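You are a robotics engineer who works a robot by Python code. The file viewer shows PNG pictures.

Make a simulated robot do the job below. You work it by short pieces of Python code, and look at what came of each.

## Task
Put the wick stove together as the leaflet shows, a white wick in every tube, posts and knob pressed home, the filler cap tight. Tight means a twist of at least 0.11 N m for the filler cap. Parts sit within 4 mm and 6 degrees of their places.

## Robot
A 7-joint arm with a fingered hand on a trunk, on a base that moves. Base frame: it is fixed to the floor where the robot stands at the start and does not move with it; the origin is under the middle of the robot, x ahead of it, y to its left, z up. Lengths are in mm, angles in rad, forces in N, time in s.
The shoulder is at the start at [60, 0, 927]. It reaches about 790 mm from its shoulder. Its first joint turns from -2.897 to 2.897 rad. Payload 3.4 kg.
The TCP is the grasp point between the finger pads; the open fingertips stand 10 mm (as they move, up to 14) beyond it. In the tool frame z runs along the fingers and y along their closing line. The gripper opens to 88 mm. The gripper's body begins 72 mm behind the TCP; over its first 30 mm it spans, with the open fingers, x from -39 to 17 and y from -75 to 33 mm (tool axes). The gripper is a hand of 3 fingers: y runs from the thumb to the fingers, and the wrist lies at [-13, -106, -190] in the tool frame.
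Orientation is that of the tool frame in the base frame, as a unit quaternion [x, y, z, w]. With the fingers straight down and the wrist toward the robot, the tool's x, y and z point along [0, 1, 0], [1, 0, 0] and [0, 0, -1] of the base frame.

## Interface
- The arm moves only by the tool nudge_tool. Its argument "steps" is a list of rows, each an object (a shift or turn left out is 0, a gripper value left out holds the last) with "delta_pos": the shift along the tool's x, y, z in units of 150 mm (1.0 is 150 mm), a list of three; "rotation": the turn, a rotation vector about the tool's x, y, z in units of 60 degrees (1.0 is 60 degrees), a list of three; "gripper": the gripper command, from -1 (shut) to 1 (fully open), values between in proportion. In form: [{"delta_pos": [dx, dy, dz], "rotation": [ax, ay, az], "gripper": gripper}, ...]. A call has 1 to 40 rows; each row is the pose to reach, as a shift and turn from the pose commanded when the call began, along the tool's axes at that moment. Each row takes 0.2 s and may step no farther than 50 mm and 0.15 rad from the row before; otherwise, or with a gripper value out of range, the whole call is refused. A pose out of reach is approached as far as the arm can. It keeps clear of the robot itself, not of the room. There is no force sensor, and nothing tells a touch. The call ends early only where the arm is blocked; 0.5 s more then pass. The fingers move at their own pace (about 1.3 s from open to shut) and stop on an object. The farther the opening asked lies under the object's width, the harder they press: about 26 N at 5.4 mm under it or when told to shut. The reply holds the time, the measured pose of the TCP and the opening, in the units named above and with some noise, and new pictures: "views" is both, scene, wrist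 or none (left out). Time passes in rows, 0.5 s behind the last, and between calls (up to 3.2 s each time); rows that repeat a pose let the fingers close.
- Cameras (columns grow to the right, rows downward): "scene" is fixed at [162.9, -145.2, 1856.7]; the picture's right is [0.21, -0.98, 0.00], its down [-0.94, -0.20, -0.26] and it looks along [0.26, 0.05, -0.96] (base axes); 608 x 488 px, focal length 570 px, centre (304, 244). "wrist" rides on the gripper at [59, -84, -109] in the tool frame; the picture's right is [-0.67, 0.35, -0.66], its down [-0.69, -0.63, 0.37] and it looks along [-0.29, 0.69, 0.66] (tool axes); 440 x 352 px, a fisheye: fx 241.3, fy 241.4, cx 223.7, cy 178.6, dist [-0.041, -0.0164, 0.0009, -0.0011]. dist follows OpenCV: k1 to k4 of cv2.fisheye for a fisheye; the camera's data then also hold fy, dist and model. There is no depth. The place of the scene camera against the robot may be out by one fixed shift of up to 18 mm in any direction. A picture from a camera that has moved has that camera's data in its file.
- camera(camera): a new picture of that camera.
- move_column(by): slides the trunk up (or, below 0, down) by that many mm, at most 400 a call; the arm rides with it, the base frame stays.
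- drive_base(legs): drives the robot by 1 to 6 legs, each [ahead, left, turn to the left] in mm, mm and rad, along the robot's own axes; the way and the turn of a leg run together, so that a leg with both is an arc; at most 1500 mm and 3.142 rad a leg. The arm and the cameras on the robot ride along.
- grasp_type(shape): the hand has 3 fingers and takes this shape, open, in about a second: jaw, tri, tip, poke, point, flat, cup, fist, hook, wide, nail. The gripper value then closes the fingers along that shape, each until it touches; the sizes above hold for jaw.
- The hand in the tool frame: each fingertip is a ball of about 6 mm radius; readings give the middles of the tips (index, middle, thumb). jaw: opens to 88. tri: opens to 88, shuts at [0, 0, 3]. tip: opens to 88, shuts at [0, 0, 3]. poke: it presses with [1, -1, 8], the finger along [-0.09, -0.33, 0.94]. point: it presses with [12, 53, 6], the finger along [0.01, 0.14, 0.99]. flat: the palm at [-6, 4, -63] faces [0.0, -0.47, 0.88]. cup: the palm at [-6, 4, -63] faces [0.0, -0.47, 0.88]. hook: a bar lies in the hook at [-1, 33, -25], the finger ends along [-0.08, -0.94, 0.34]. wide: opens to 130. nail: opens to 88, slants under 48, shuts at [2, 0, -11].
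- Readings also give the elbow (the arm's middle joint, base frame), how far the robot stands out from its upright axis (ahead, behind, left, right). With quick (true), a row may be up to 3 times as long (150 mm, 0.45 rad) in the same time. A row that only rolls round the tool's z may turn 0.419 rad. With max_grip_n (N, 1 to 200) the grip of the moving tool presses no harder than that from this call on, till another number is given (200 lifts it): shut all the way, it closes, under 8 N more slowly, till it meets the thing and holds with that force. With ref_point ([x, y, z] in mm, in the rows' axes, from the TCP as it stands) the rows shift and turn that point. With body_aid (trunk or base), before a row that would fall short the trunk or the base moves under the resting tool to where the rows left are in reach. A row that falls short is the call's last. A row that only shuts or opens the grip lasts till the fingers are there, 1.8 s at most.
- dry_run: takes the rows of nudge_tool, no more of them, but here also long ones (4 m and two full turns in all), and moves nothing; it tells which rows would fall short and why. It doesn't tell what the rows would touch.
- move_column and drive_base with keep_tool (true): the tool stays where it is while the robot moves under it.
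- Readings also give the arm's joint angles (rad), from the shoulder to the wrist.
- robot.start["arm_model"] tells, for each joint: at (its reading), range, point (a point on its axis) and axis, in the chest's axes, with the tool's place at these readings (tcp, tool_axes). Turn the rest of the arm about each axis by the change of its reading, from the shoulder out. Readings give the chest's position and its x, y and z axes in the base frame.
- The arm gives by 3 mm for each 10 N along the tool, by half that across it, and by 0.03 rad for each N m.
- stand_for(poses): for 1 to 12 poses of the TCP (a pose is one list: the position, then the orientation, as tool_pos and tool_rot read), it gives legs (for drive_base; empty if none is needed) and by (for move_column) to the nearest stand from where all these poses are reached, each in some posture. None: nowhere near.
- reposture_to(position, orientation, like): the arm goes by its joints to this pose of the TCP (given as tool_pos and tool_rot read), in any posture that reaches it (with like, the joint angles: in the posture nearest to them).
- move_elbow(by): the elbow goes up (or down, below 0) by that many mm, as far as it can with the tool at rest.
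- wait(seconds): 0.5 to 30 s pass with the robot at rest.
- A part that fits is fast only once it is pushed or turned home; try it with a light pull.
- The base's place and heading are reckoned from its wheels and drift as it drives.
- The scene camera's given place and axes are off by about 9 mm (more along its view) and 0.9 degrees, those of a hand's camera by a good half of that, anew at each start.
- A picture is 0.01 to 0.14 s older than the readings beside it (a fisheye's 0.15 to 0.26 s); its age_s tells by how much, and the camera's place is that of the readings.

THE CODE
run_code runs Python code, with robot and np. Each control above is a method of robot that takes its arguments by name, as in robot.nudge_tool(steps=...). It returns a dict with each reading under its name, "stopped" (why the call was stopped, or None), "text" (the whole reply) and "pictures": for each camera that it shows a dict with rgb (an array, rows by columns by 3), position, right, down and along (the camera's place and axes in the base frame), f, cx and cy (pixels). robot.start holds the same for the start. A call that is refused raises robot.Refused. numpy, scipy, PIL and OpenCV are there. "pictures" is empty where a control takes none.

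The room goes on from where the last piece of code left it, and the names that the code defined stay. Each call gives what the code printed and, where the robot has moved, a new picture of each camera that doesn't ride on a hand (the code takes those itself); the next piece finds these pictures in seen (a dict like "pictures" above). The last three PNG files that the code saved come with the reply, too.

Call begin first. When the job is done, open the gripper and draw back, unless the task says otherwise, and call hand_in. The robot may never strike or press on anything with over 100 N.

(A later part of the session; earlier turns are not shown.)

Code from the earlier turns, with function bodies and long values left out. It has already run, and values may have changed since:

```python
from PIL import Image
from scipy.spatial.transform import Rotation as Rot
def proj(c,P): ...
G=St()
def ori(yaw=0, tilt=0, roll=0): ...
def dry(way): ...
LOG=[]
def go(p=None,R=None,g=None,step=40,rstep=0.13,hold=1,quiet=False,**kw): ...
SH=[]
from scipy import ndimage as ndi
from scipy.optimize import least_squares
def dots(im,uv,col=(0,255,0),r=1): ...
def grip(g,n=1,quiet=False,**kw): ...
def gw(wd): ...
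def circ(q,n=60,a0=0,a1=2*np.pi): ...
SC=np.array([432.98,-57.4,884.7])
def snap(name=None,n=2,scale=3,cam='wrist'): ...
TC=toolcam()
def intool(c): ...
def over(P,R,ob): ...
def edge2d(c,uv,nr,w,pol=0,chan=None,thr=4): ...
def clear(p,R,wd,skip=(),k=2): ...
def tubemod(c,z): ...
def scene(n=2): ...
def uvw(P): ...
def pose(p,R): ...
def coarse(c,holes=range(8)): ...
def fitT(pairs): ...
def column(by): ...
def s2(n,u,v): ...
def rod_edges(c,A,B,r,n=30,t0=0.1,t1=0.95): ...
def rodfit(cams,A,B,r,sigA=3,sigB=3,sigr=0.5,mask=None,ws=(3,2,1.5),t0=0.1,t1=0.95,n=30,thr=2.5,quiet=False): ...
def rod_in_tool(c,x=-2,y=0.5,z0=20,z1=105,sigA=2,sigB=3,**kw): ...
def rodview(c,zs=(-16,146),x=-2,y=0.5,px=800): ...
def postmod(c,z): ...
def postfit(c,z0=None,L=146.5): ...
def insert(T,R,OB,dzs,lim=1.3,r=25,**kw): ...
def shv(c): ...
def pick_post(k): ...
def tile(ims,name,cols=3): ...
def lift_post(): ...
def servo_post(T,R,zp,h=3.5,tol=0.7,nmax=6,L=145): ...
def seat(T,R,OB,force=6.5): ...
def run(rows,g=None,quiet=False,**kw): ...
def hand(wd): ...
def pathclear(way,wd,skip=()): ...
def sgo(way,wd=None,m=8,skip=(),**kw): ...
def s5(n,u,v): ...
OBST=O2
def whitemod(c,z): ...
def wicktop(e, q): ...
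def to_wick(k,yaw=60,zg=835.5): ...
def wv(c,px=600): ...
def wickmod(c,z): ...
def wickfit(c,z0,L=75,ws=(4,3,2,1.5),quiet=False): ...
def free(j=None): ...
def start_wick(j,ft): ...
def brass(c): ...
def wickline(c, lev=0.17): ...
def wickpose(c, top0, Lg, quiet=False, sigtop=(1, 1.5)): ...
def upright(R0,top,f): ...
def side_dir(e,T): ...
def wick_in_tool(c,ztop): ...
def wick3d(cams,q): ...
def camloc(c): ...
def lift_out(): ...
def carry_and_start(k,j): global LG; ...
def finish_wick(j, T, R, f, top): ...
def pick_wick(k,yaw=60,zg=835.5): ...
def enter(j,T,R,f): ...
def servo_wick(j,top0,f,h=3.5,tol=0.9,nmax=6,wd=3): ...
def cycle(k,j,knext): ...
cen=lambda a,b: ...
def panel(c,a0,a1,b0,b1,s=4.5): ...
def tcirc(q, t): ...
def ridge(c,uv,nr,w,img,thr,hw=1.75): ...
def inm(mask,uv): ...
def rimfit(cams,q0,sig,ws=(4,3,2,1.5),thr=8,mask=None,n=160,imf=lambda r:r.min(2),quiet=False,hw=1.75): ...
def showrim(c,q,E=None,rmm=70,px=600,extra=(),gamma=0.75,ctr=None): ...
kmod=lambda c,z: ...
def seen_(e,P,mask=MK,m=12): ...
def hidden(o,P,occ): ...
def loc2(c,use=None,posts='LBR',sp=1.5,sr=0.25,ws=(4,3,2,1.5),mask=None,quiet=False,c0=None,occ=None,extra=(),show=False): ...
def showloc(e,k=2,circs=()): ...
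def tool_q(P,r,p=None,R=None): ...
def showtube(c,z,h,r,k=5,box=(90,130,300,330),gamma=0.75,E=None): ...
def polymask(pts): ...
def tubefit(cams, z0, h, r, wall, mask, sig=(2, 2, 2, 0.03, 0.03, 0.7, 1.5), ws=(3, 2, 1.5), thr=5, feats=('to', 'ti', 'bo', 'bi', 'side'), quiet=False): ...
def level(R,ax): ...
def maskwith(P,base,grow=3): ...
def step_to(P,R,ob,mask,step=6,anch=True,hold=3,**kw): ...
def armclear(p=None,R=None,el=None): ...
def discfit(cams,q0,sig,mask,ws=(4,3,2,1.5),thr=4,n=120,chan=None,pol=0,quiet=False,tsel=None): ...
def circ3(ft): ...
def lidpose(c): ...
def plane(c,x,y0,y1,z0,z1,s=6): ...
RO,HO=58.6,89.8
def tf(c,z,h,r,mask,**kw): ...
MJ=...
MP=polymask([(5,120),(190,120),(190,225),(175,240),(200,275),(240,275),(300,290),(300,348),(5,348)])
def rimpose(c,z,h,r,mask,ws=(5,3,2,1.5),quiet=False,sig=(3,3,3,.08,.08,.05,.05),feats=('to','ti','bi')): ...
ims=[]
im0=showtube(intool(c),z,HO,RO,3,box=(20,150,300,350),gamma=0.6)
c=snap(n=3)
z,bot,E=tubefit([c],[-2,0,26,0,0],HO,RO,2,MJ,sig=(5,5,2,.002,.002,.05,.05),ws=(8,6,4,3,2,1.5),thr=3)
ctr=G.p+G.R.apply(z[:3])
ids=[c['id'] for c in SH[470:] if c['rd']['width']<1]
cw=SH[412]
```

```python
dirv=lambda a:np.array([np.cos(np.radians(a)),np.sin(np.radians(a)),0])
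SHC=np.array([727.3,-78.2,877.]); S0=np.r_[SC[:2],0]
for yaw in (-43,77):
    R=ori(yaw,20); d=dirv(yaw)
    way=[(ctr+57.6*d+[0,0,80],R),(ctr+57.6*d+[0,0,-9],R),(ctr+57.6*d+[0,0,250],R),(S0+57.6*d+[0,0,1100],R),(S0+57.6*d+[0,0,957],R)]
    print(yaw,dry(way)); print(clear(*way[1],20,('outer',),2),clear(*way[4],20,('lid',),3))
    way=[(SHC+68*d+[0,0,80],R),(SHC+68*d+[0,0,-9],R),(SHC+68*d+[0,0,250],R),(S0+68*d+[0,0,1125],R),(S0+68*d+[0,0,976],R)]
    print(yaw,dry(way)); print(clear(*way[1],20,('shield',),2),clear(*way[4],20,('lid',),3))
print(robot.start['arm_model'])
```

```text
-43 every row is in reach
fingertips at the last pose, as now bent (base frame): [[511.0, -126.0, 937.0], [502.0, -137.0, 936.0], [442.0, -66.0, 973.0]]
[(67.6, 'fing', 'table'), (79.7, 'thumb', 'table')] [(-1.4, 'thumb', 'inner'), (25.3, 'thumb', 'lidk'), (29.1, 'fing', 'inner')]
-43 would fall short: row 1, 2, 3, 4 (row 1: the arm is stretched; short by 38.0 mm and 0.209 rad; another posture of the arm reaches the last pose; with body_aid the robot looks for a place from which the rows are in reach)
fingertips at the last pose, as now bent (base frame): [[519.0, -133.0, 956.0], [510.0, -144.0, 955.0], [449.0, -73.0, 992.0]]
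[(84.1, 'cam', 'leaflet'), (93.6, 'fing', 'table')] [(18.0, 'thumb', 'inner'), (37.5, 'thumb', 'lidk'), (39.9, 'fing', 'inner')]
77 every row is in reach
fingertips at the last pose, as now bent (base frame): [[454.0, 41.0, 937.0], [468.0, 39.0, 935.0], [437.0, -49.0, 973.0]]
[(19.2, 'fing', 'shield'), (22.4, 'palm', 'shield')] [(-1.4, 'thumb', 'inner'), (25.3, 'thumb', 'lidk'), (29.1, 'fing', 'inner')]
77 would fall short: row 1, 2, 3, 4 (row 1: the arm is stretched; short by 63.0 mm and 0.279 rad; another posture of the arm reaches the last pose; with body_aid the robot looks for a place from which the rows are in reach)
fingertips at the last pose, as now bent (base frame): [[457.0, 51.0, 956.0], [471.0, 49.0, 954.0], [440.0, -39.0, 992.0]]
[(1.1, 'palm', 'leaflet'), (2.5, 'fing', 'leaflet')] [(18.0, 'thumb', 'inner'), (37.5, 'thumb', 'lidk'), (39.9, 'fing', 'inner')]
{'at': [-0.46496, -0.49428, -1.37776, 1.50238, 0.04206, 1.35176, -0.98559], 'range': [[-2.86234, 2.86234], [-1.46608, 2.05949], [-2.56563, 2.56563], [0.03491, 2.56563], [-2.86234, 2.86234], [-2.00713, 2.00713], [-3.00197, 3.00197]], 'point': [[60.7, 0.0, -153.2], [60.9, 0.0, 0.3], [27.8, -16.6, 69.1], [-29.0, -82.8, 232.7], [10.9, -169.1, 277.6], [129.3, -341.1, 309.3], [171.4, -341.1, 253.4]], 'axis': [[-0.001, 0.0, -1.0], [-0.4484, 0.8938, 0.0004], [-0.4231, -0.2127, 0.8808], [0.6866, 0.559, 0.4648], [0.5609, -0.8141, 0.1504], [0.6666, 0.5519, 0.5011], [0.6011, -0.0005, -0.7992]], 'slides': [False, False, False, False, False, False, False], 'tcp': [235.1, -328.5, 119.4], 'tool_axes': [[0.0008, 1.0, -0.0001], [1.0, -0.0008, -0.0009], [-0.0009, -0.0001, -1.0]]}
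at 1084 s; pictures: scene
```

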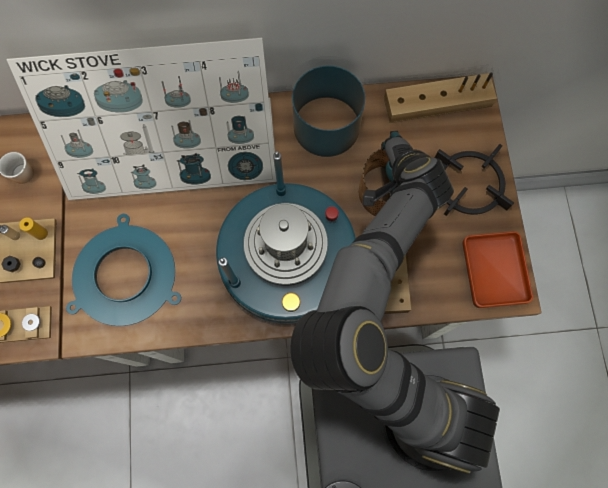

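```python
from scipy.optimize import differential_evolution
def frame(ax):
    ax=np.asarray(ax,float); ax=ax/np.linalg.norm(ax); a=np.cross([0,1,0],ax); a/=np.linalg.norm(a); return a,np.cross(ax,a),ax
TT=np.linspace(0,2*np.pi,90,endpoint=False)
def tubepts(o,top,ax,h,r,wall=2.):
    # visible edge points of a tube seen from o; ax points from the rim to the foot
    a,b,ax=frame(ax); u=np.cos(TT)[:,None]*a+np.sin(TT)[:,None]*b; tg=-np.sin(TT)[:,None]*a+np.cos(TT)[:,None]*b; v=o-top; vr=v-(v@ax)*ax; rho=np.linalg.norm(vr); face=u@vr
    Pb=top+h*ax+(r-wall)*u; X=o+(Pb-o)*(((top-o)@ax)/((Pb-o)@ax))[:,None]; visb=np.linalg.norm(X-top,axis=1)<r-wall-2.5
    P=[top+r*u,top+(r-wall)*u,Pb,top+h*ax+r*u]; T_=[tg]*4; W=[np.where(face>r-6,0.4,1.),np.where(face<r-8,0.7,1.),visb*1.,(face>r+5)*1.]
    al=np.arccos(min(1,r/max(rho,1e-6))); e1=vr/max(rho,1e-6); e2=np.cross(ax,e1); s=np.linspace(0.1,0.9,12)[:,None]*h*ax
    for sg in (1,-1): P.append(top+r*(np.cos(al)*e1+sg*np.sin(al)*e2)+s); T_.append(np.tile(ax,(12,1))); W.append(np.full(12,1. if rho>r+12 else 0.))
    return np.concatenate(P),np.concatenate(T_),np.concatenate(W)
def gradimg(c,sg):
    I=np.sqrt(c['rgb'].astype(np.float32)); return [ndi.gaussian_filter(I,(sg,sg,0),order=o) for o in((0,1,0),(1,0,0))]
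def tscore(cam,gr,P,T_,W,mask,cap):
    uv=proj(cam,P); tg=proj(cam,P+0.5*T_)-uv; tg/=np.linalg.norm(tg,axis=1)[:,None]+1e-9; ok=inm(mask,uv)&(W>0); uv=uv[ok]; tg=tg[ok]
    i=uv[:,1].astype(int); j=uv[:,0].astype(int); fy=(uv[:,1]-i)[:,None]; fx=(uv[:,0]-j)[:,None]
    sm=lambda g:g[i,j]*(1-fy)*(1-fx)+g[i+1,j]*fy*(1-fx)+g[i,j+1]*(1-fy)*fx+g[i+1,j+1]*fy*fx
    gx,gy=sm(gr[0]),sm(gr[1]); gn=np.linalg.norm(gx*tg[:,1:2]-gy*tg[:,:1],axis=1); gt=np.linalg.norm(gx*tg[:,:1]+gy*tg[:,1:2],axis=1)
    return (W[ok]*np.minimum(np.maximum(gn-gt,0),cap)).sum()
def pinchpose(x,r):
    # x: tilt, spin, roll (deg), depth, dy -> rim centre and axis in the tool frame (thumb inside)
    Q=Rot.from_euler('x',-x[0],degrees=True)*Rot.from_euler('z',x[1],degrees=True)*Rot.from_euler('y',x[2],degrees=True)
    return np.array([-2,x[4],3.])+Q.apply([0,-(r-1),-x[3]]),Q.apply([0,0,1.])
def trefine(cam,c,top,ax,h,r,mask,ws=(2,1.2),sig=(2,2,2,.04,.04),thr=2.5,wall=2.):
    a,b,ax=frame(ax); z=np.zeros(5); sig=np.array(sig); f=lambda z:(top+z[:3],(ax+z[3]*a+z[4]*b)/np.linalg.norm(ax+z[3]*a+z[4]*b))
    for w_ in ws:
        P,T_,W=tubepts(cam['position'],*f(z),h,r,wall); uv=proj(cam,P); tg=proj(cam,P+0.5*T_)-uv; tg/=np.linalg.norm(tg,axis=1)[:,None]+1e-9; nr=np.c_[tg[:,1],-tg[:,0]]
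        ok,e=edge2d(c,uv,nr,w_,thr=thr); ok&=inm(mask,uv)&(W>0.5)
        rr=lambda z:((proj(cam,tubepts(cam['position'],*f(z),h,r,wall)[0])-e)*nr).sum(1)[ok]
        z=least_squares(lambda z:np.r_[np.sign(rr(z))*np.sqrt(np.log1p((rr(z)/0.4)**2))*0.8,z/sig],z,x_scale=sig).x
    return (*f(z),e[ok],np.median(abs(rr(z))))
def findpinch(c,x0,dx,h,r,mask):
    gr=gradimg(c,1.0); x0=np.array(x0,float); dx=np.array(dx,float)
    s=differential_evolution(lambda x:-tscore(TC,gr,*tubepts(TC['position'],*pinchpose(x,r),h,r),mask,0.7),list(zip(x0-dx,x0+dx)),popsize=18,maxiter=60,tol=0.003,seed=1,polish=False)
    top,ax,E,med=trefine(TC,c,*pinchpose(s.x,r),h,r,mask); print('pinch',s.x,'score',round(-s.fun,1),'top',top,'n',len(E),'med',round(med,2)); return s.x,top,ax,E
def showt(cam,c,top,ax,h,r,E=None,k=3,box=(20,100,320,350),gamma=0.6,extra=()):
    u0,v0,u1,v1=box; im=Image.fromarray((255*(c['rgb'][v0:v1,u0:u1]/255)**gamma).astype(np.uint8)).resize(((u1-u0)*k,(v1-v0)*k),Image.LANCZOS); f=lambda uv:(uv-[u0,v0]+0.5)*k-0.5
    P,T_,W=tubepts(cam['position'],top,ax,h,r); dots(im,f(proj(cam,P[W>0])),(0,255,0),1)
    if E is not None: dots(im,f(E),(255,0,255),1)
    for cm,q in extra: dots(im,f(proj(cm,circ(q,60))),(255,255,0),1)
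    return im
import time; t0=time.time(); ims=[]
for i in (495,497,498):
    x,top,ax,E=findpinch(SH[i],[8,0,0,15,-1],[12,15,6,6,4],HO,RO,MP); ims.append(showt(TC,SH[i],top,ax,HO,RO,k=2))
print(time.time()-t0)
YW=-43; R=ori(YW,20); d=dirv(YW)
grip(gw(24),n=1,quiet=True)
sgo([(G.p+[0,0,40],G.R),(ctr+57.6*d+[0,0,60],R),(ctr+57.6*d+[0,0,22],R)],hold=3,quiet=True,wd=24,step=25); c=snap(n=3); print(G.last['joint angles'],armclear())
top=G.R.inv().apply(ctr-G.p); ax=G.R.inv().apply([0,0,-1.]); ims.append(showt(TC,c,top,ax,HO,RO,k=2)); tile(ims,'a.png',2)
```

```text
pinch [ 4.83 -2.86 -4.19 16.91  0.67] score 58.7 top [ -3.1  -57.93  -9.38] n 106 med 0.5
pinch [ 8.73 -8.04  2.59 17.23 -2.5 ] score 72.9 top [-10.63 -61.51  -5.25] n 100 med 0.22
pinch [10.85 -7.38  2.92 17.19 -1.2 ] score 74.8 top [ -9.52 -59.97  -2.48] n 120 med 0.25
18.692555904388428
[-0.817, 1.201, -1.464, 1.585, 1.091, 1.187, 0.353] ([(49.8, 'postR'), (111.6, 'lid')], array([ 322., -149., 1108.]))
at 1090 s; pictures: scene, a.png
```

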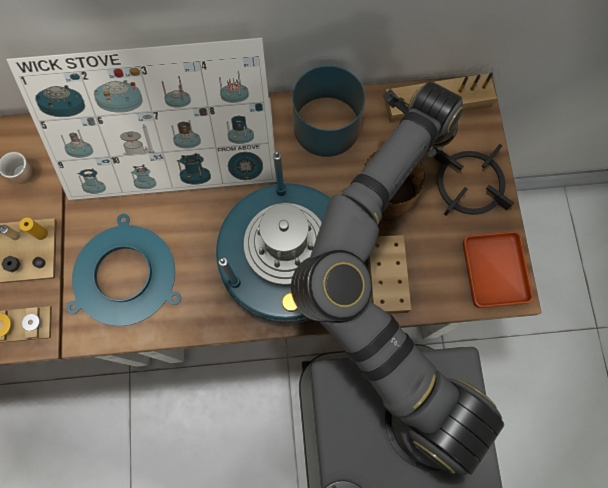

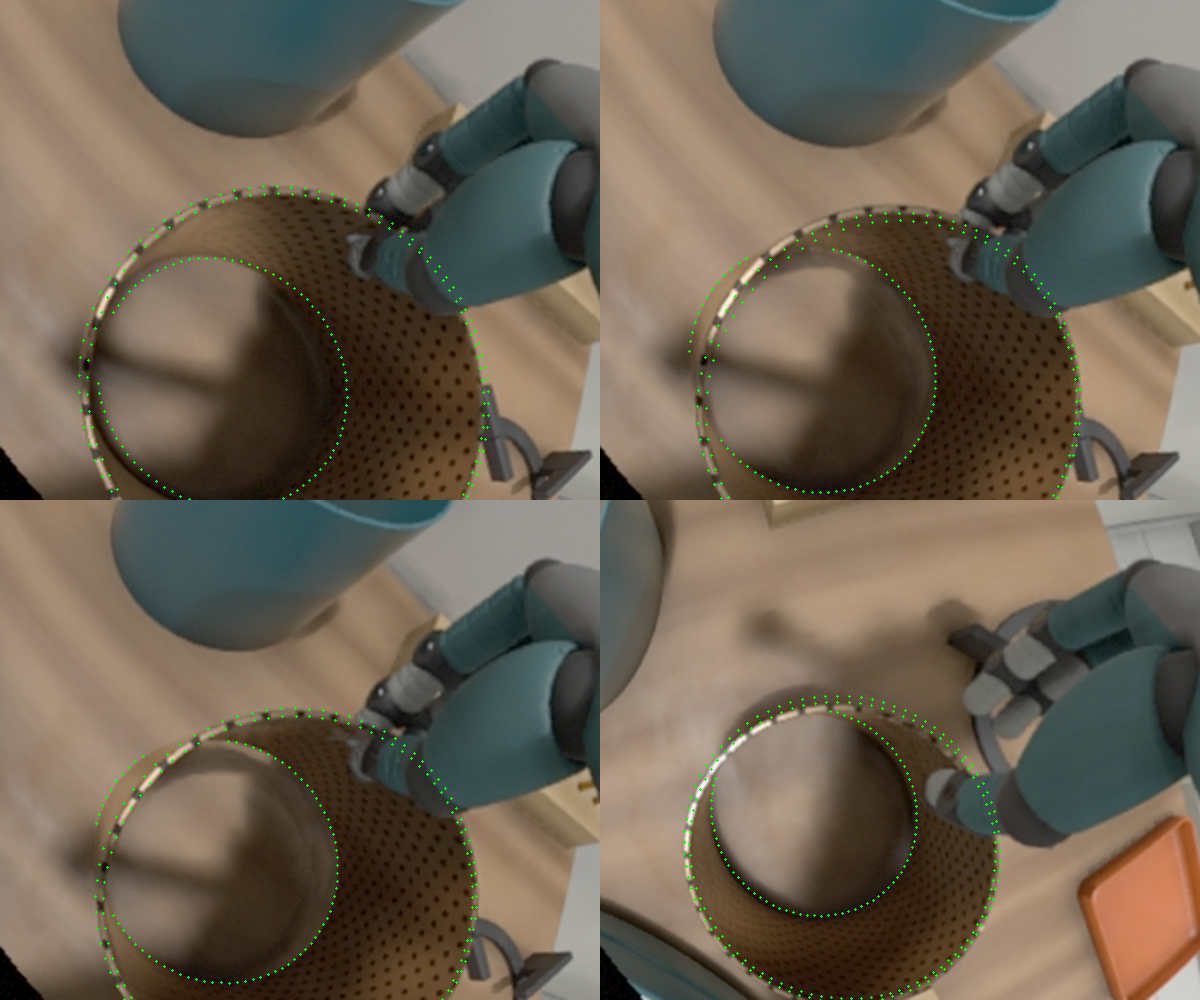

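```python
column(70); print(armclear())
MQ=polymask([(5,100),(178,100),(178,235),(182,258),(205,272),(240,280),(300,290),(300,348),(5,348)])
def findup(c,top0,ax,h,r,mask,dx=(5,5,2)):
    gr=gradimg(c,1.0); s=differential_evolution(lambda x:-tscore(TC,gr,*tubepts(TC['position'],top0+np.c_[frame(ax)]@x,ax,h,r),mask,0.7),[(-v,v) for v in dx],popsize=12,maxiter=30,tol=0.003,seed=1,polish=False)
    top,ax,E,med=trefine(TC,c,top0+np.c_[frame(ax)]@s.x,ax,h,r,mask,sig=(2,2,1,.003,.003)); print('up',top-top0,'n',len(E),'med',round(med,2)); return top,ax,E
def look_tube(ctr,h,r,mask,dx=(5,5,2)):
    c=snap(n=3); top,ax,E=findup(c,G.R.inv().apply(ctr-G.p),G.R.inv().apply([0,0,-1.]),h,r,mask,dx); return G.p+G.R.apply(top),showt(TC,c,top,ax,h,r,k=2)
go(ctr+57.6*d+[0,0,22],R,hold=2,quiet=True)
ctr,im0=look_tube(ctr,HO,RO,MQ); print(ctr); PP=np.array([-2,0,3.])
go(over(ctr+57.6*d+[0,0,10],R,PP),R,step=8,hold=0,quiet=True); go(over(ctr+57.6*d+[0,0,-12],R,PP),R,step=6,hold=3,quiet=True)
c2,im1=look_tube(ctr,HO,RO,MQ,(3,3,2)); print(c2-ctr,armclear())
grip(-1,n=3,max_grip_n=18); c=snap(n=2); x,top,ax,E=findpinch(c,[18,0,0,12,0],[8,10,4,5,4],HO,RO,MQ)
tile([im0,im1,showt(TC,c,top,ax,HO,RO,k=2)],'a.png',3)
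```

```text
chest [125.2, -367.9, 1087.4] q [-0.798, 1.314, -1.353, 1.616, 1.211, 1.066, 0.332]
([(76.1, 'postR'), (132.8, 'lid')], array([ 329., -142., 1148.]))
up [-1.09 -2.41  0.43] n 161 med 0.22
[ 606.79 -222.1   851.46]
up [-0.57  0.31 -1.1 ] n 122 med 0.23
[ 0.1  -0.87  0.93] ([(57.8, 'postR'), (115.9, 'lid')], array([ 335., -144., 1135.]))
w 0.1 tips [[4.7, 1.0, 2.6], [-7.5, 2.9, 2.6], [0.4, -5.8, 1.2]] err [-0.45 -2.09 -1.59]
pinch [18.33 -1.36  1.56 12.85 -1.6 ] score 75.9 top [ -3.38 -59.71   9.65] n 115 med 0.23
at 1096 s; pictures: scene, a.png
```

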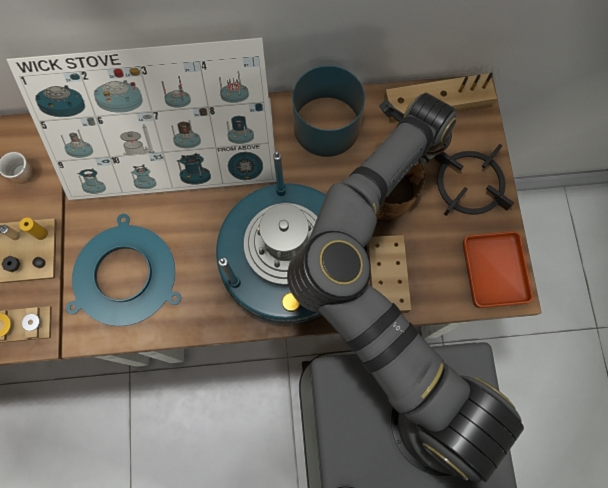

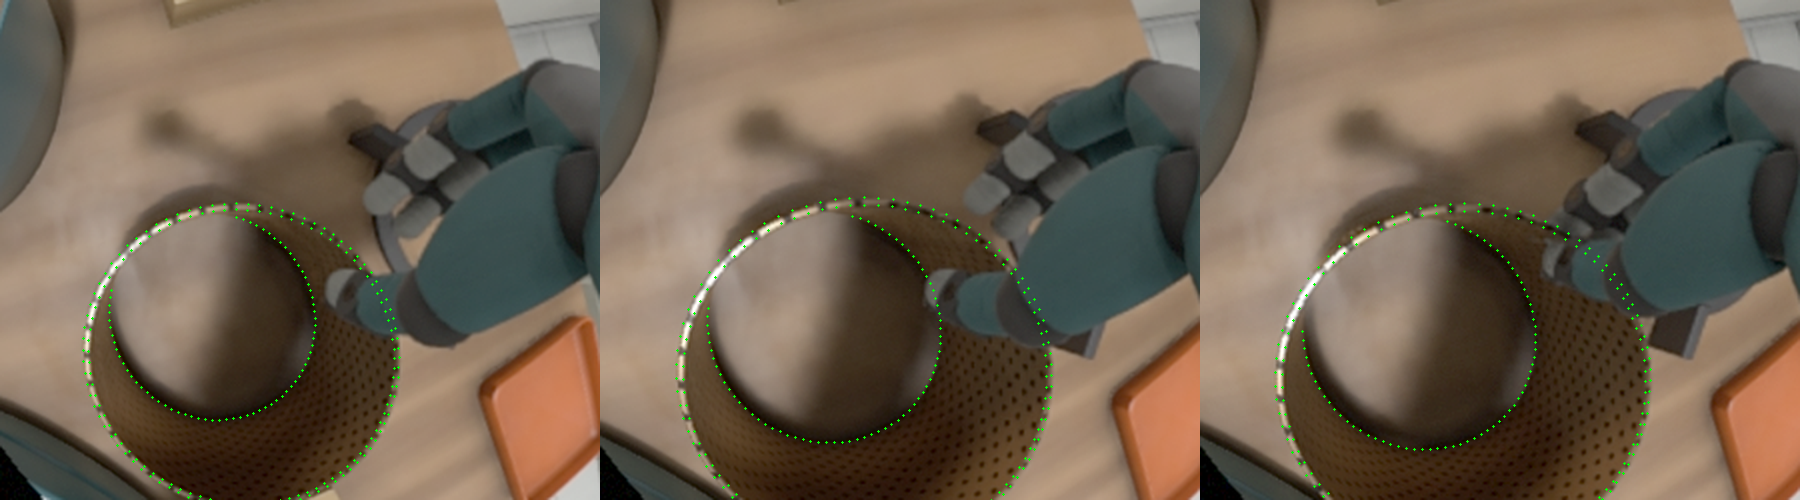

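```python
cs=[]
for dz in (5,5,5,5,0):
    go(G.p+[0,0,dz],step=2.5,hold=2 if dz else 10,quiet=True); cs.append(snap(n=1)); print(G.last['t'],G.last['fingertips'])
ims=[]
for c in cs:
    x,top,ax,E=findpinch(c,x,[8,8,6,5,3],HO,RO,MQ); p_,R_=c['cmd']; aw=R_.apply(ax); bot=p_+R_.apply(top+HO*ax)
    print('   world tilt',np.degrees([aw@d,aw@np.cross([0,0,1],d)]),'bot',bot,'lowest',round(bot[2]-RO*np.hypot(*aw[:2]),1)); ims.append(showt(TC,c,top,ax,HO,RO,k=2))
tile(ims,'a.png',3)
```

```text
1097.1 [[4.7, 1.0, 2.6], [-8.1, 1.4, 3.3], [0.4, -5.8, 1.2]]
1098.0 [[5.3, -0.1, 3.0], [-8.1, 1.4, 3.3], [0.4, -5.8, 1.2]]
1098.9 [[4.1, 1.1, 3.1], [-8.1, 1.4, 3.3], [0.4, -5.8, 1.2]]
1099.8 [[4.1, 1.1, 3.1], [-8.1, 1.4, 3.3], [0.4, -5.8, 1.2]]
1102.2 [[4.1, 1.1, 3.1], [-7.5, 0.6, 3.3], [0.4, -5.8, 1.2]]
pinch [19.29 -3.59  2.95 14.51 -4.06] score 77.5 top [ -5.69 -61.12   9.17] n 100 med 0.18
   world tilt [-2.12  1.89] bot [ 602.44 -219.04  769.87] lowest 767.0
pinch [19.06 -4.06  2.8  14.18 -4.35] score 79.1 top [ -6.46 -61.95   9.19] n 103 med 0.2
   world tilt [-1.8   2.11] bot [ 601.94 -219.17  775.14] lowest 772.3
pinch [19.02 -4.55  2.61 13.86 -4.56] score 80.1 top [ -6.87 -61.72   9.3 ] n 105 med 0.19
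   world tilt [-2.06  2.02] bot [ 601.4  -219.4   779.96] lowest 777.0
pinch [17.24  0.23  0.75 11.54 -2.16] score 78.7 top [ -1.88 -60.92   8.48] n 127 med 0.19
   world tilt [-2.51  0.86] bot [ 603.81 -217.31  785.44] lowest 782.7
pinch [17.97  2.8  -1.45 13.17 -3.02] score 84.9 top [  0.84 -61.18   8.59] n 139 med 0.21
   world tilt [-2.28 -0.51] bot [ 604.26 -216.94  785.4 ] lowest 783.0
at 1102 s; pictures: scene, a.png
```

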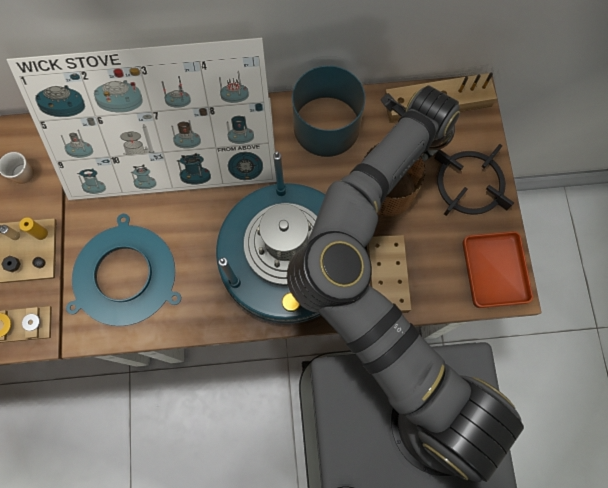

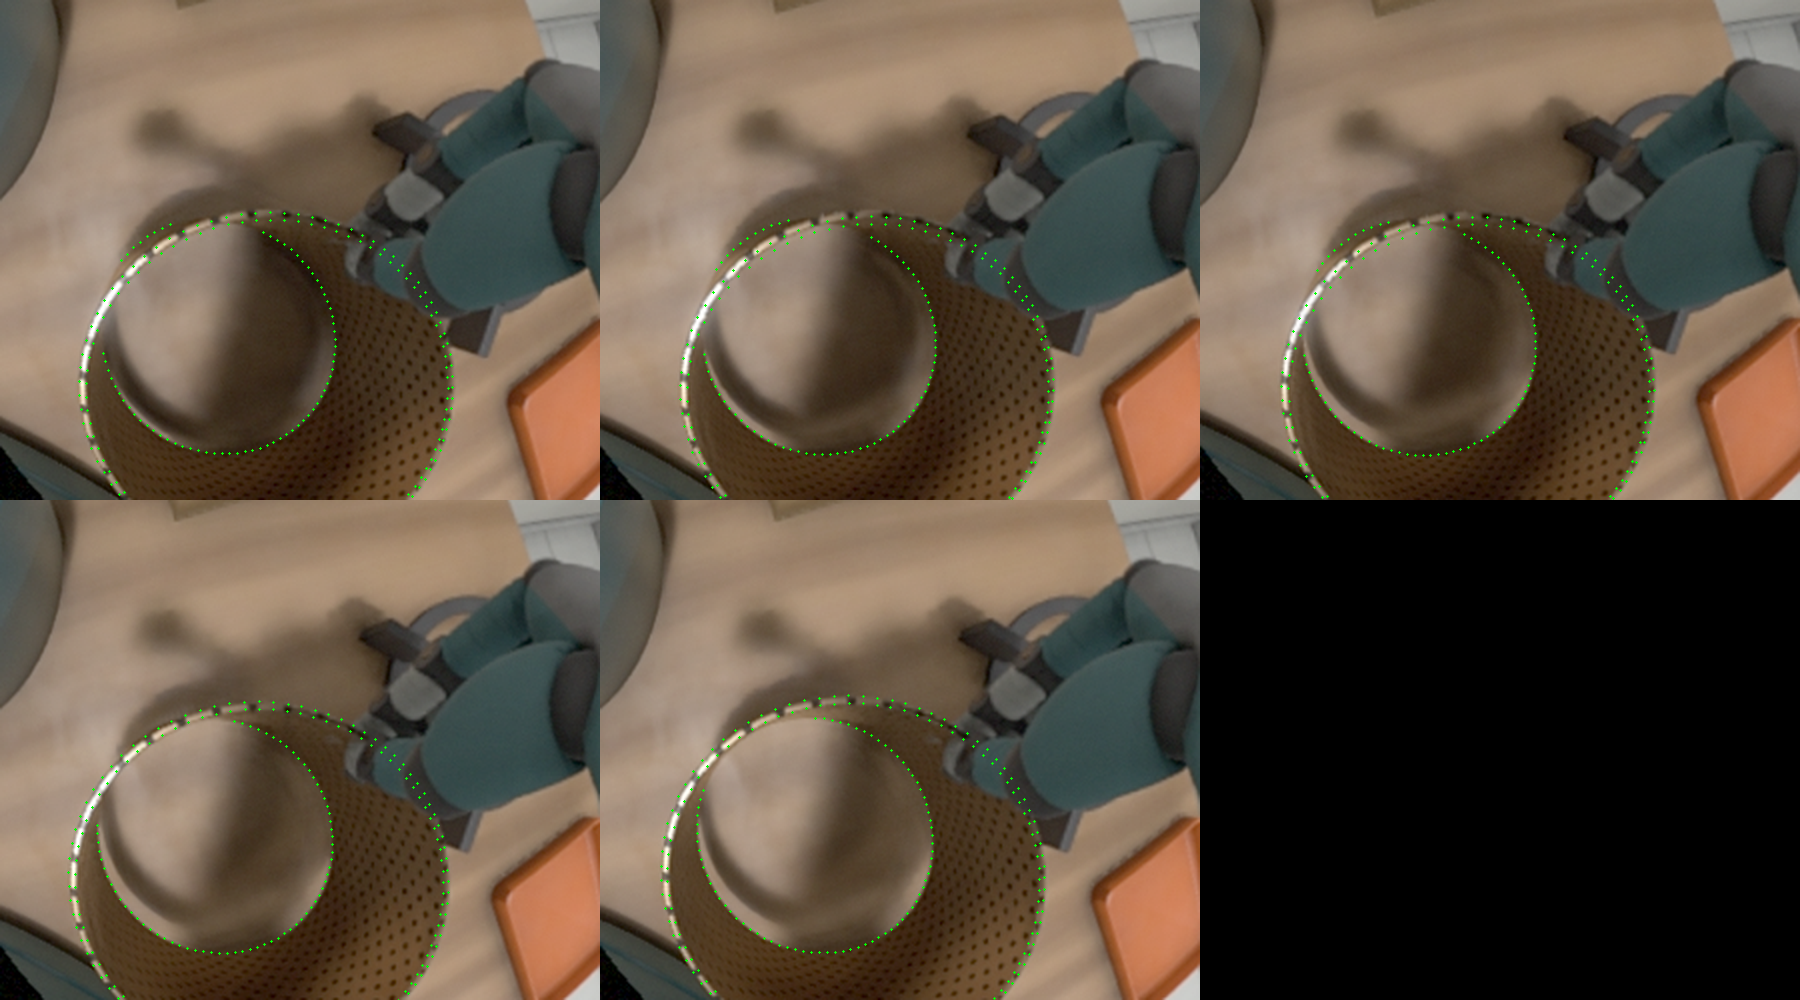

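```python
def report(c,x,h,r,mask,dx=(4,8,5,4,3)):
    x,top,ax,E=findpinch(c,x,dx,h,r,mask); p_,R_=c['cmd']; aw=R_.apply(ax); bot=p_+R_.apply(top+h*ax)
    print('   world tilt',np.degrees([aw@d,aw@np.cross([0,0,1],d)]),'bot',bot,'in tool',top+h*ax); return x,top,ax,showt(TC,c,top,ax,h,r,k=2)
cs=[]
for i in range(2):
    go(G.p,hold=11,quiet=True); cs.append(snap(n=1)); print(G.last['t'],G.last['fingertips'])
ims=[]
for c in cs: x,top,ax,im=report(c,x,HO,RO,MQ); ims.append(im)
tile(ims,'a.png',2)
```

```text
1105.0 [[4.1, 1.1, 3.1], [-8.2, 2.3, 2.6], [0.4, -5.8, 1.2]]
1108.0 [[6.3, 1.9, 3.7], [-7.0, 2.3, 2.9], [0.6, -5.0, 2.7]]
pinch [17.95 -1.33  0.9  11.11 -2.79] score 77.4 top [ -3.51 -60.88   9.17] n 121 med 0.15
   world tilt [-2.35  0.83] bot [ 602.71 -218.58  784.76] in tool [ -2.21 -33.65  94.74]
pinch [14.73  5.37  3.63 10.63 -1.76] score 86.3 top [  2.73 -60.29   5.97] n 134 med 0.17
   world tilt [-5.1   3.76] bot [ 608.14 -208.83  788.05] in tool [  8.62 -37.28  92.57]
at 1108 s; pictures: scene, a.png
```

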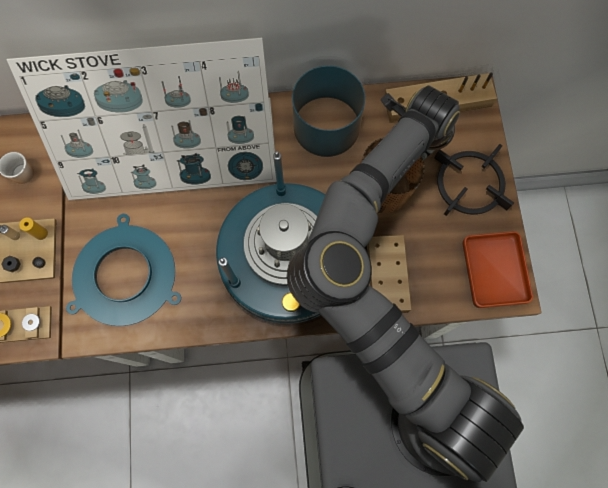

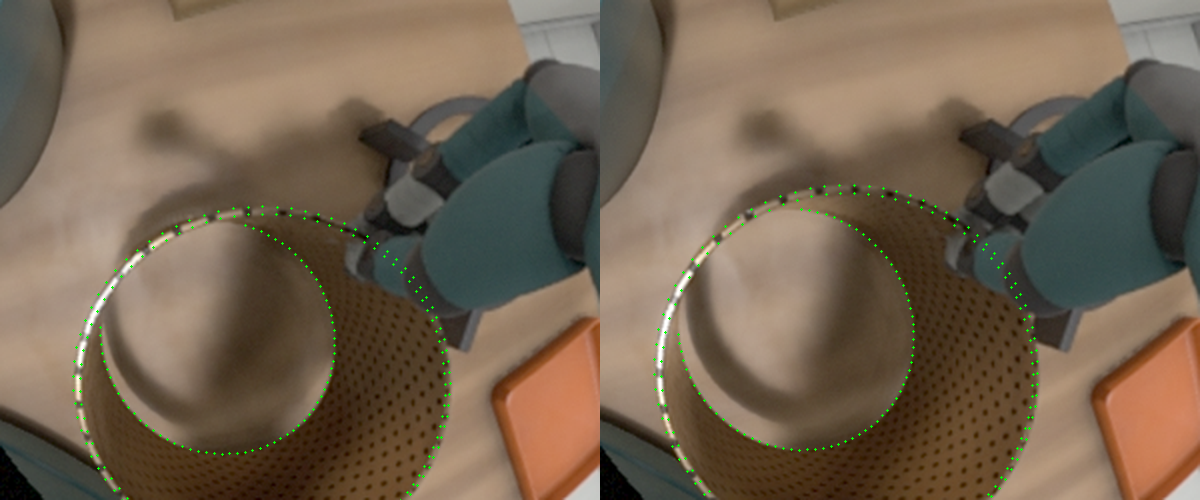

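```python
cs=[]
go(G.p+[0,0,-10],step=5,hold=1,quiet=True)
for i in range(8):
    go(G.p,hold=1,quiet=True); cs.append(snap(n=1)); print(G.last['t'],G.last['fingertips'],G.w)
go(G.p+[0,0,-10],step=3,hold=1,quiet=True); cs.append(snap(n=1)); grip(gw(24),n=2,max_grip_n=200)
ims=[]
for c in cs: x,top,ax,im=report(c,x,HO,RO,MQ,dx=(5,10,6,4,3)); ims.append(im.crop((0,120,600,500)))
tile(ims,'a.png',3)
```

```text
1110.4 [[6.0, 0.3, 3.2], [-11.4, 0.0, 2.6], [-0.1, -4.6, 1.9]] 0.1
1111.2 [[3.8, -1.5, 1.6], [-6.8, 1.1, 3.3], [-2.9, -6.3, 2.6]] 0.1
1111.7 [[3.8, -1.5, 1.6], [-7.0, 2.0, 3.3], [-5.1, -6.1, 1.1]] 0.1
1112.2 [[4.2, -0.8, 2.5], [-7.0, 2.0, 3.3], [-4.2, -5.7, 1.9]] 0.1
1112.7 [[4.2, -0.8, 2.5], [-7.9, 0.4, 2.7], [-3.4, -6.4, 1.8]] 0.1
1113.2 [[4.2, -0.8, 2.5], [-7.9, 0.4, 2.7], [-3.4, -6.4, 1.8]] 0.1
1113.7 [[4.2, -0.8, 2.5], [-8.4, 0.6, 2.4], [-3.4, -6.4, 1.8]] 0.1
1114.2 [[4.2, -0.8, 2.5], [-8.4, 0.6, 2.4], [-3.4, -6.4, 1.8]] 0.1
w 24.5 tips [[4.7, 18.4, 2.2], [-8.3, 16.9, 3.3], [-0.1, -18.5, 1.8]] err [-0.65 -1.59  0.11]
pinch [18.26  5.71  7.31 11.63 -2.97] score 89.0 top [  2.97 -61.46  11.01] n 113 med 0.2
   world tilt [-0.58  6.49] bot [ 614.34 -208.43  773.74] in tool [ 13.15 -31.8   95.16]
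pinch [16.17  1.61  9.85 10.97 -3.08] score 91.1 top [ -2.3  -61.25   8.26] n 138 med 0.2
   world tilt [-3.78  9.6 ] bot [ 611.23 -206.08  777.13] in tool [ 12.74 -36.61  93.29]
pinch [14.25 -8.38  5.5  14.15 -0.25] score 45.3 top [-12.18 -58.06   3.02] n 84 med 0.19
   world tilt [-7.1   6.18] bot [ 600.53 -216.94  780.72] in tool [ -2.5  -38.23  90.07]
pinch [ 15.67 -17.5    9.57  10.45  -2.9 ] score 74.6 top [-20.91 -59.26   7.2 ] n 126 med 0.23
   world tilt [-6.21  9.07] bot [ 596.82 -219.23  777.65] in tool [ -6.7  -38.26  93.35]
pinch [ 16.33 -15.73   7.74  11.74  -2.95] score 77.1 top [-19.3  -59.77   7.88] n 122 med 0.21
   world tilt [-5.01  7.47] bot [ 597.06 -220.67  776.63] in tool [ -7.59 -36.82  93.9 ]
pinch [ 16.5  -12.43   4.28  12.57  -4.08] score 80.1 top [-15.01 -60.62   7.52] n 127 med 0.21
   world tilt [-4.55  3.95] bot [ 596.26 -221.61  776.65] in tool [ -8.82 -36.78  93.87]
pinch [ 17.05 -12.13   3.37  12.28  -4.23] score 80.2 top [-14.55 -60.7    7.68] n 128 med 0.25
   world tilt [-4.5   3.54] bot [ 596.11 -221.71  776.47] in tool [ -9.   -36.76  94.05]
pinch [17.22 -9.36  2.11 11.19 -3.91] score 89.3 top [-11.59 -61.43   8.17] n 132 med 0.25
   world tilt [-3.64  2.3 ] bot [ 597.16 -221.3   776.07] in tool [ -7.98 -36.16  94.26]
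pinch [16.1  -0.91 -3.58 11.   -1.9 ] score 78.1 top [ -3.25 -60.85   8.02] n 126 med 0.32
   world tilt [-3.51 -2.33] bot [ 598.47 -221.05  765.99] in tool [ -6.91 -35.39  94.06]
at 1117 s; pictures: scene, a.png
```

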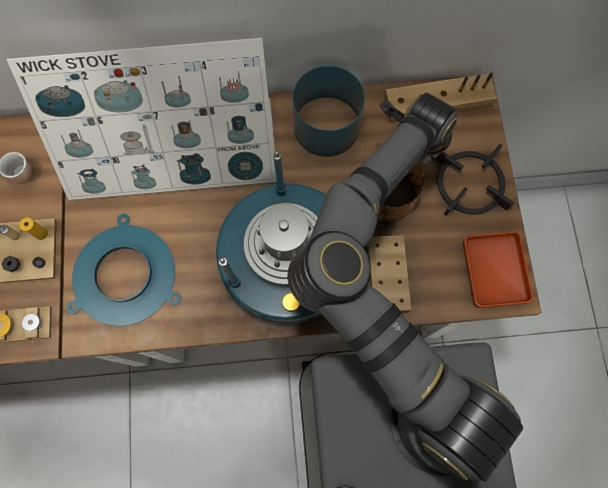

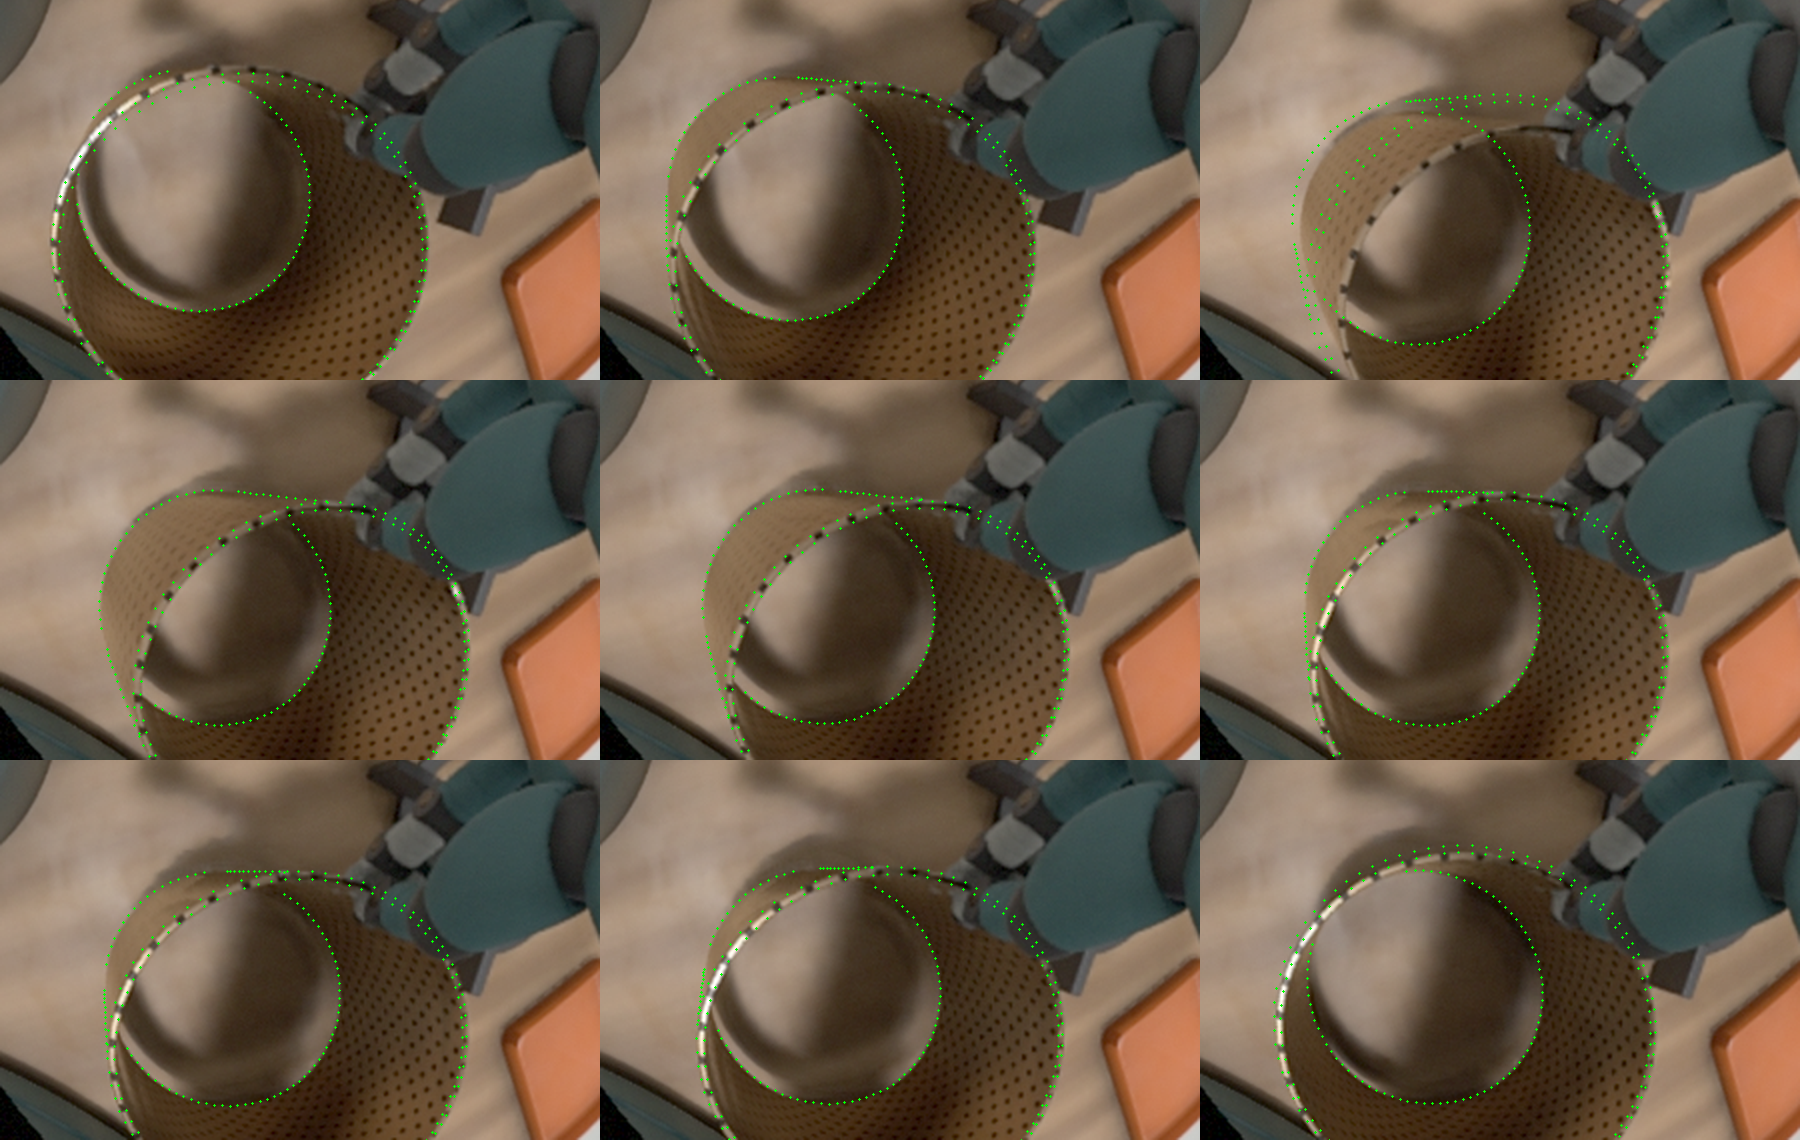

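```python
go(G.p+[0,0,1],hold=1,quiet=True)
ctr,im0=look_tube(np.array([600,-220,851.5]),HO,RO,MQ,(7,7,2)); print(ctr)
R=ori(YW,21); go(over(ctr+57.6*d+[0,0,-13],R,PP),R,step=4,hold=2,quiet=True)
def holdtest(N,n=8,lift=12):
    grip(-1,n=3,max_grip_n=N); cs=[snap(n=1)]
    go(G.p+[0,0,lift],step=4,hold=1,quiet=True); cs.append(snap(n=1))
    for i in range(n):
        go(G.p,hold=7,quiet=True); cs.append(snap(n=1)); print(G.last['t'],G.last['fingertips'],G.w)
    go(G.p+[0,0,-lift+1],step=4,hold=1,quiet=True); grip(gw(24),n=2,max_grip_n=200); return cs
cs=holdtest(8)
ims=[]; x=[20,0,0,13,-2]
for c in cs[1:]: x,top,ax,im=report(c,x,HO,RO,MQ,dx=(5,10,6,4,3)); ims.append(im.crop((0,120,600,500)))
tile(ims,'a.png',3)
```

```text
up [-2.25  2.54 -2.35] n 119 med 0.21
[ 600.8  -223.82  852.84]
w 0.0 tips [[4.3, 2.4, 2.2], [-10.1, 2.5, 2.0], [-0.5, -7.3, 2.0]] err [-0.07 -2.21 -1.75]
1123.1 [[3.5, 3.3, 3.8], [-10.1, 2.5, 2.0], [-1.3, -7.0, 1.9]] 0.0
1124.8 [[3.5, 3.3, 3.8], [-10.1, 2.5, 2.0], [-1.3, -7.0, 1.9]] 0.0
1126.5 [[3.5, 3.3, 3.8], [-10.1, 2.5, 2.0], [-1.3, -7.0, 1.9]] 0.0
1128.2 [[5.5, 3.2, 4.0], [-10.1, 2.5, 2.0], [-0.9, -6.8, 2.0]] 0.0
1129.9 [[5.5, 3.2, 4.0], [-10.1, 2.5, 2.0], [-0.9, -6.8, 2.0]] 0.0
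1131.6 [[5.5, 3.2, 4.0], [-10.1, 2.5, 2.0], [-0.9, -6.8, 2.0]] 0.0
1133.3 [[5.5, 3.2, 4.0], [-10.1, 2.5, 2.0], [-0.9, -6.8, 2.0]] 0.0
1135.0 [[5.5, 3.2, 4.0], [-10.1, 2.5, 2.0], [-0.9, -6.8, 2.0]] 0.0
w 22.4 tips [[4.7, 17.6, 3.7], [-9.8, 18.1, 3.1], [0.0, -19.0, 3.1]] err [ 0.53 -1.7   0.05]
pinch [22.37  0.41 -1.05 11.6  -1.43] score 73.1 top [ -1.42 -58.81  13.46] n 123 med 0.18
   world tilt [ 1.28 -0.52] bot [ 601.34 -224.63  773.37] in tool [ -2.23 -24.77  96.56]
pinch [23.6  -1.06  0.28 12.07 -0.72] score 73.4 top [ -2.53 -58.96  13.6 ] n 104 med 0.35
   world tilt [2.28 0.36] bot [ 602.53 -225.39  773.35] in tool [ -1.97 -23.47  96.08]
pinch [21.9  -0.9   0.62 10.84 -1.04] score 72.6 top [ -2.66 -58.68  12.88] n 115 med 0.2
   world tilt [0.86 0.69] bot [ 601.54 -223.94  773.86] in tool [ -1.58 -25.24  96.22]
pinch [21.95 -0.93  0.62 11.21 -1.05] score 73.1 top [ -2.64 -58.69  12.97] n 115 med 0.17
   world tilt [0.89 0.68] bot [ 601.54 -223.94  773.79] in tool [ -1.58 -25.22  96.29]
pinch [23.58 -1.18  0.22 11.99 -0.79] score 73.8 top [ -2.55 -58.93  13.61] n 104 med 0.41
   world tilt [2.26 0.32] bot [ 602.47 -225.44  773.32] in tool [ -2.05 -23.46  96.11]
pinch [21.64 -1.24  1.06 12.71 -0.22] score 73.5 top [ -2.87 -58.75  13.14] n 116 med 0.2
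   world tilt [1.01 0.56] bot [ 601.32 -224.29  773.64] in tool [ -1.99 -25.1   96.39]
pinch [22.07 -0.77  0.27 11.12 -1.39] score 72.2 top [ -2.9  -58.75  13.34] n 118 med 0.18
   world tilt [1.   0.52] bot [ 601.19 -224.3   773.46] in tool [ -2.09 -25.11  96.6 ]
pinch [24.07 -3.95  0.7   9.22 -3.92] score 73.3 top [ -5.99 -60.9   15.83] n 107 med 0.33
   world tilt [2.25 1.66] bot [ 599.6  -224.61  772.  ] in tool [ -3.4  -25.47  98.3 ]
pinch [24.21 -3.98  0.7   9.35 -3.84] score 73.0 top [ -6.   -59.94  16.22] n 101 med 0.51
   world tilt [2.82 1.48] bot [ 600.61 -225.94  771.31] in tool [ -3.68 -23.69  98.35]
at 1138 s; pictures: scene, a.png
```

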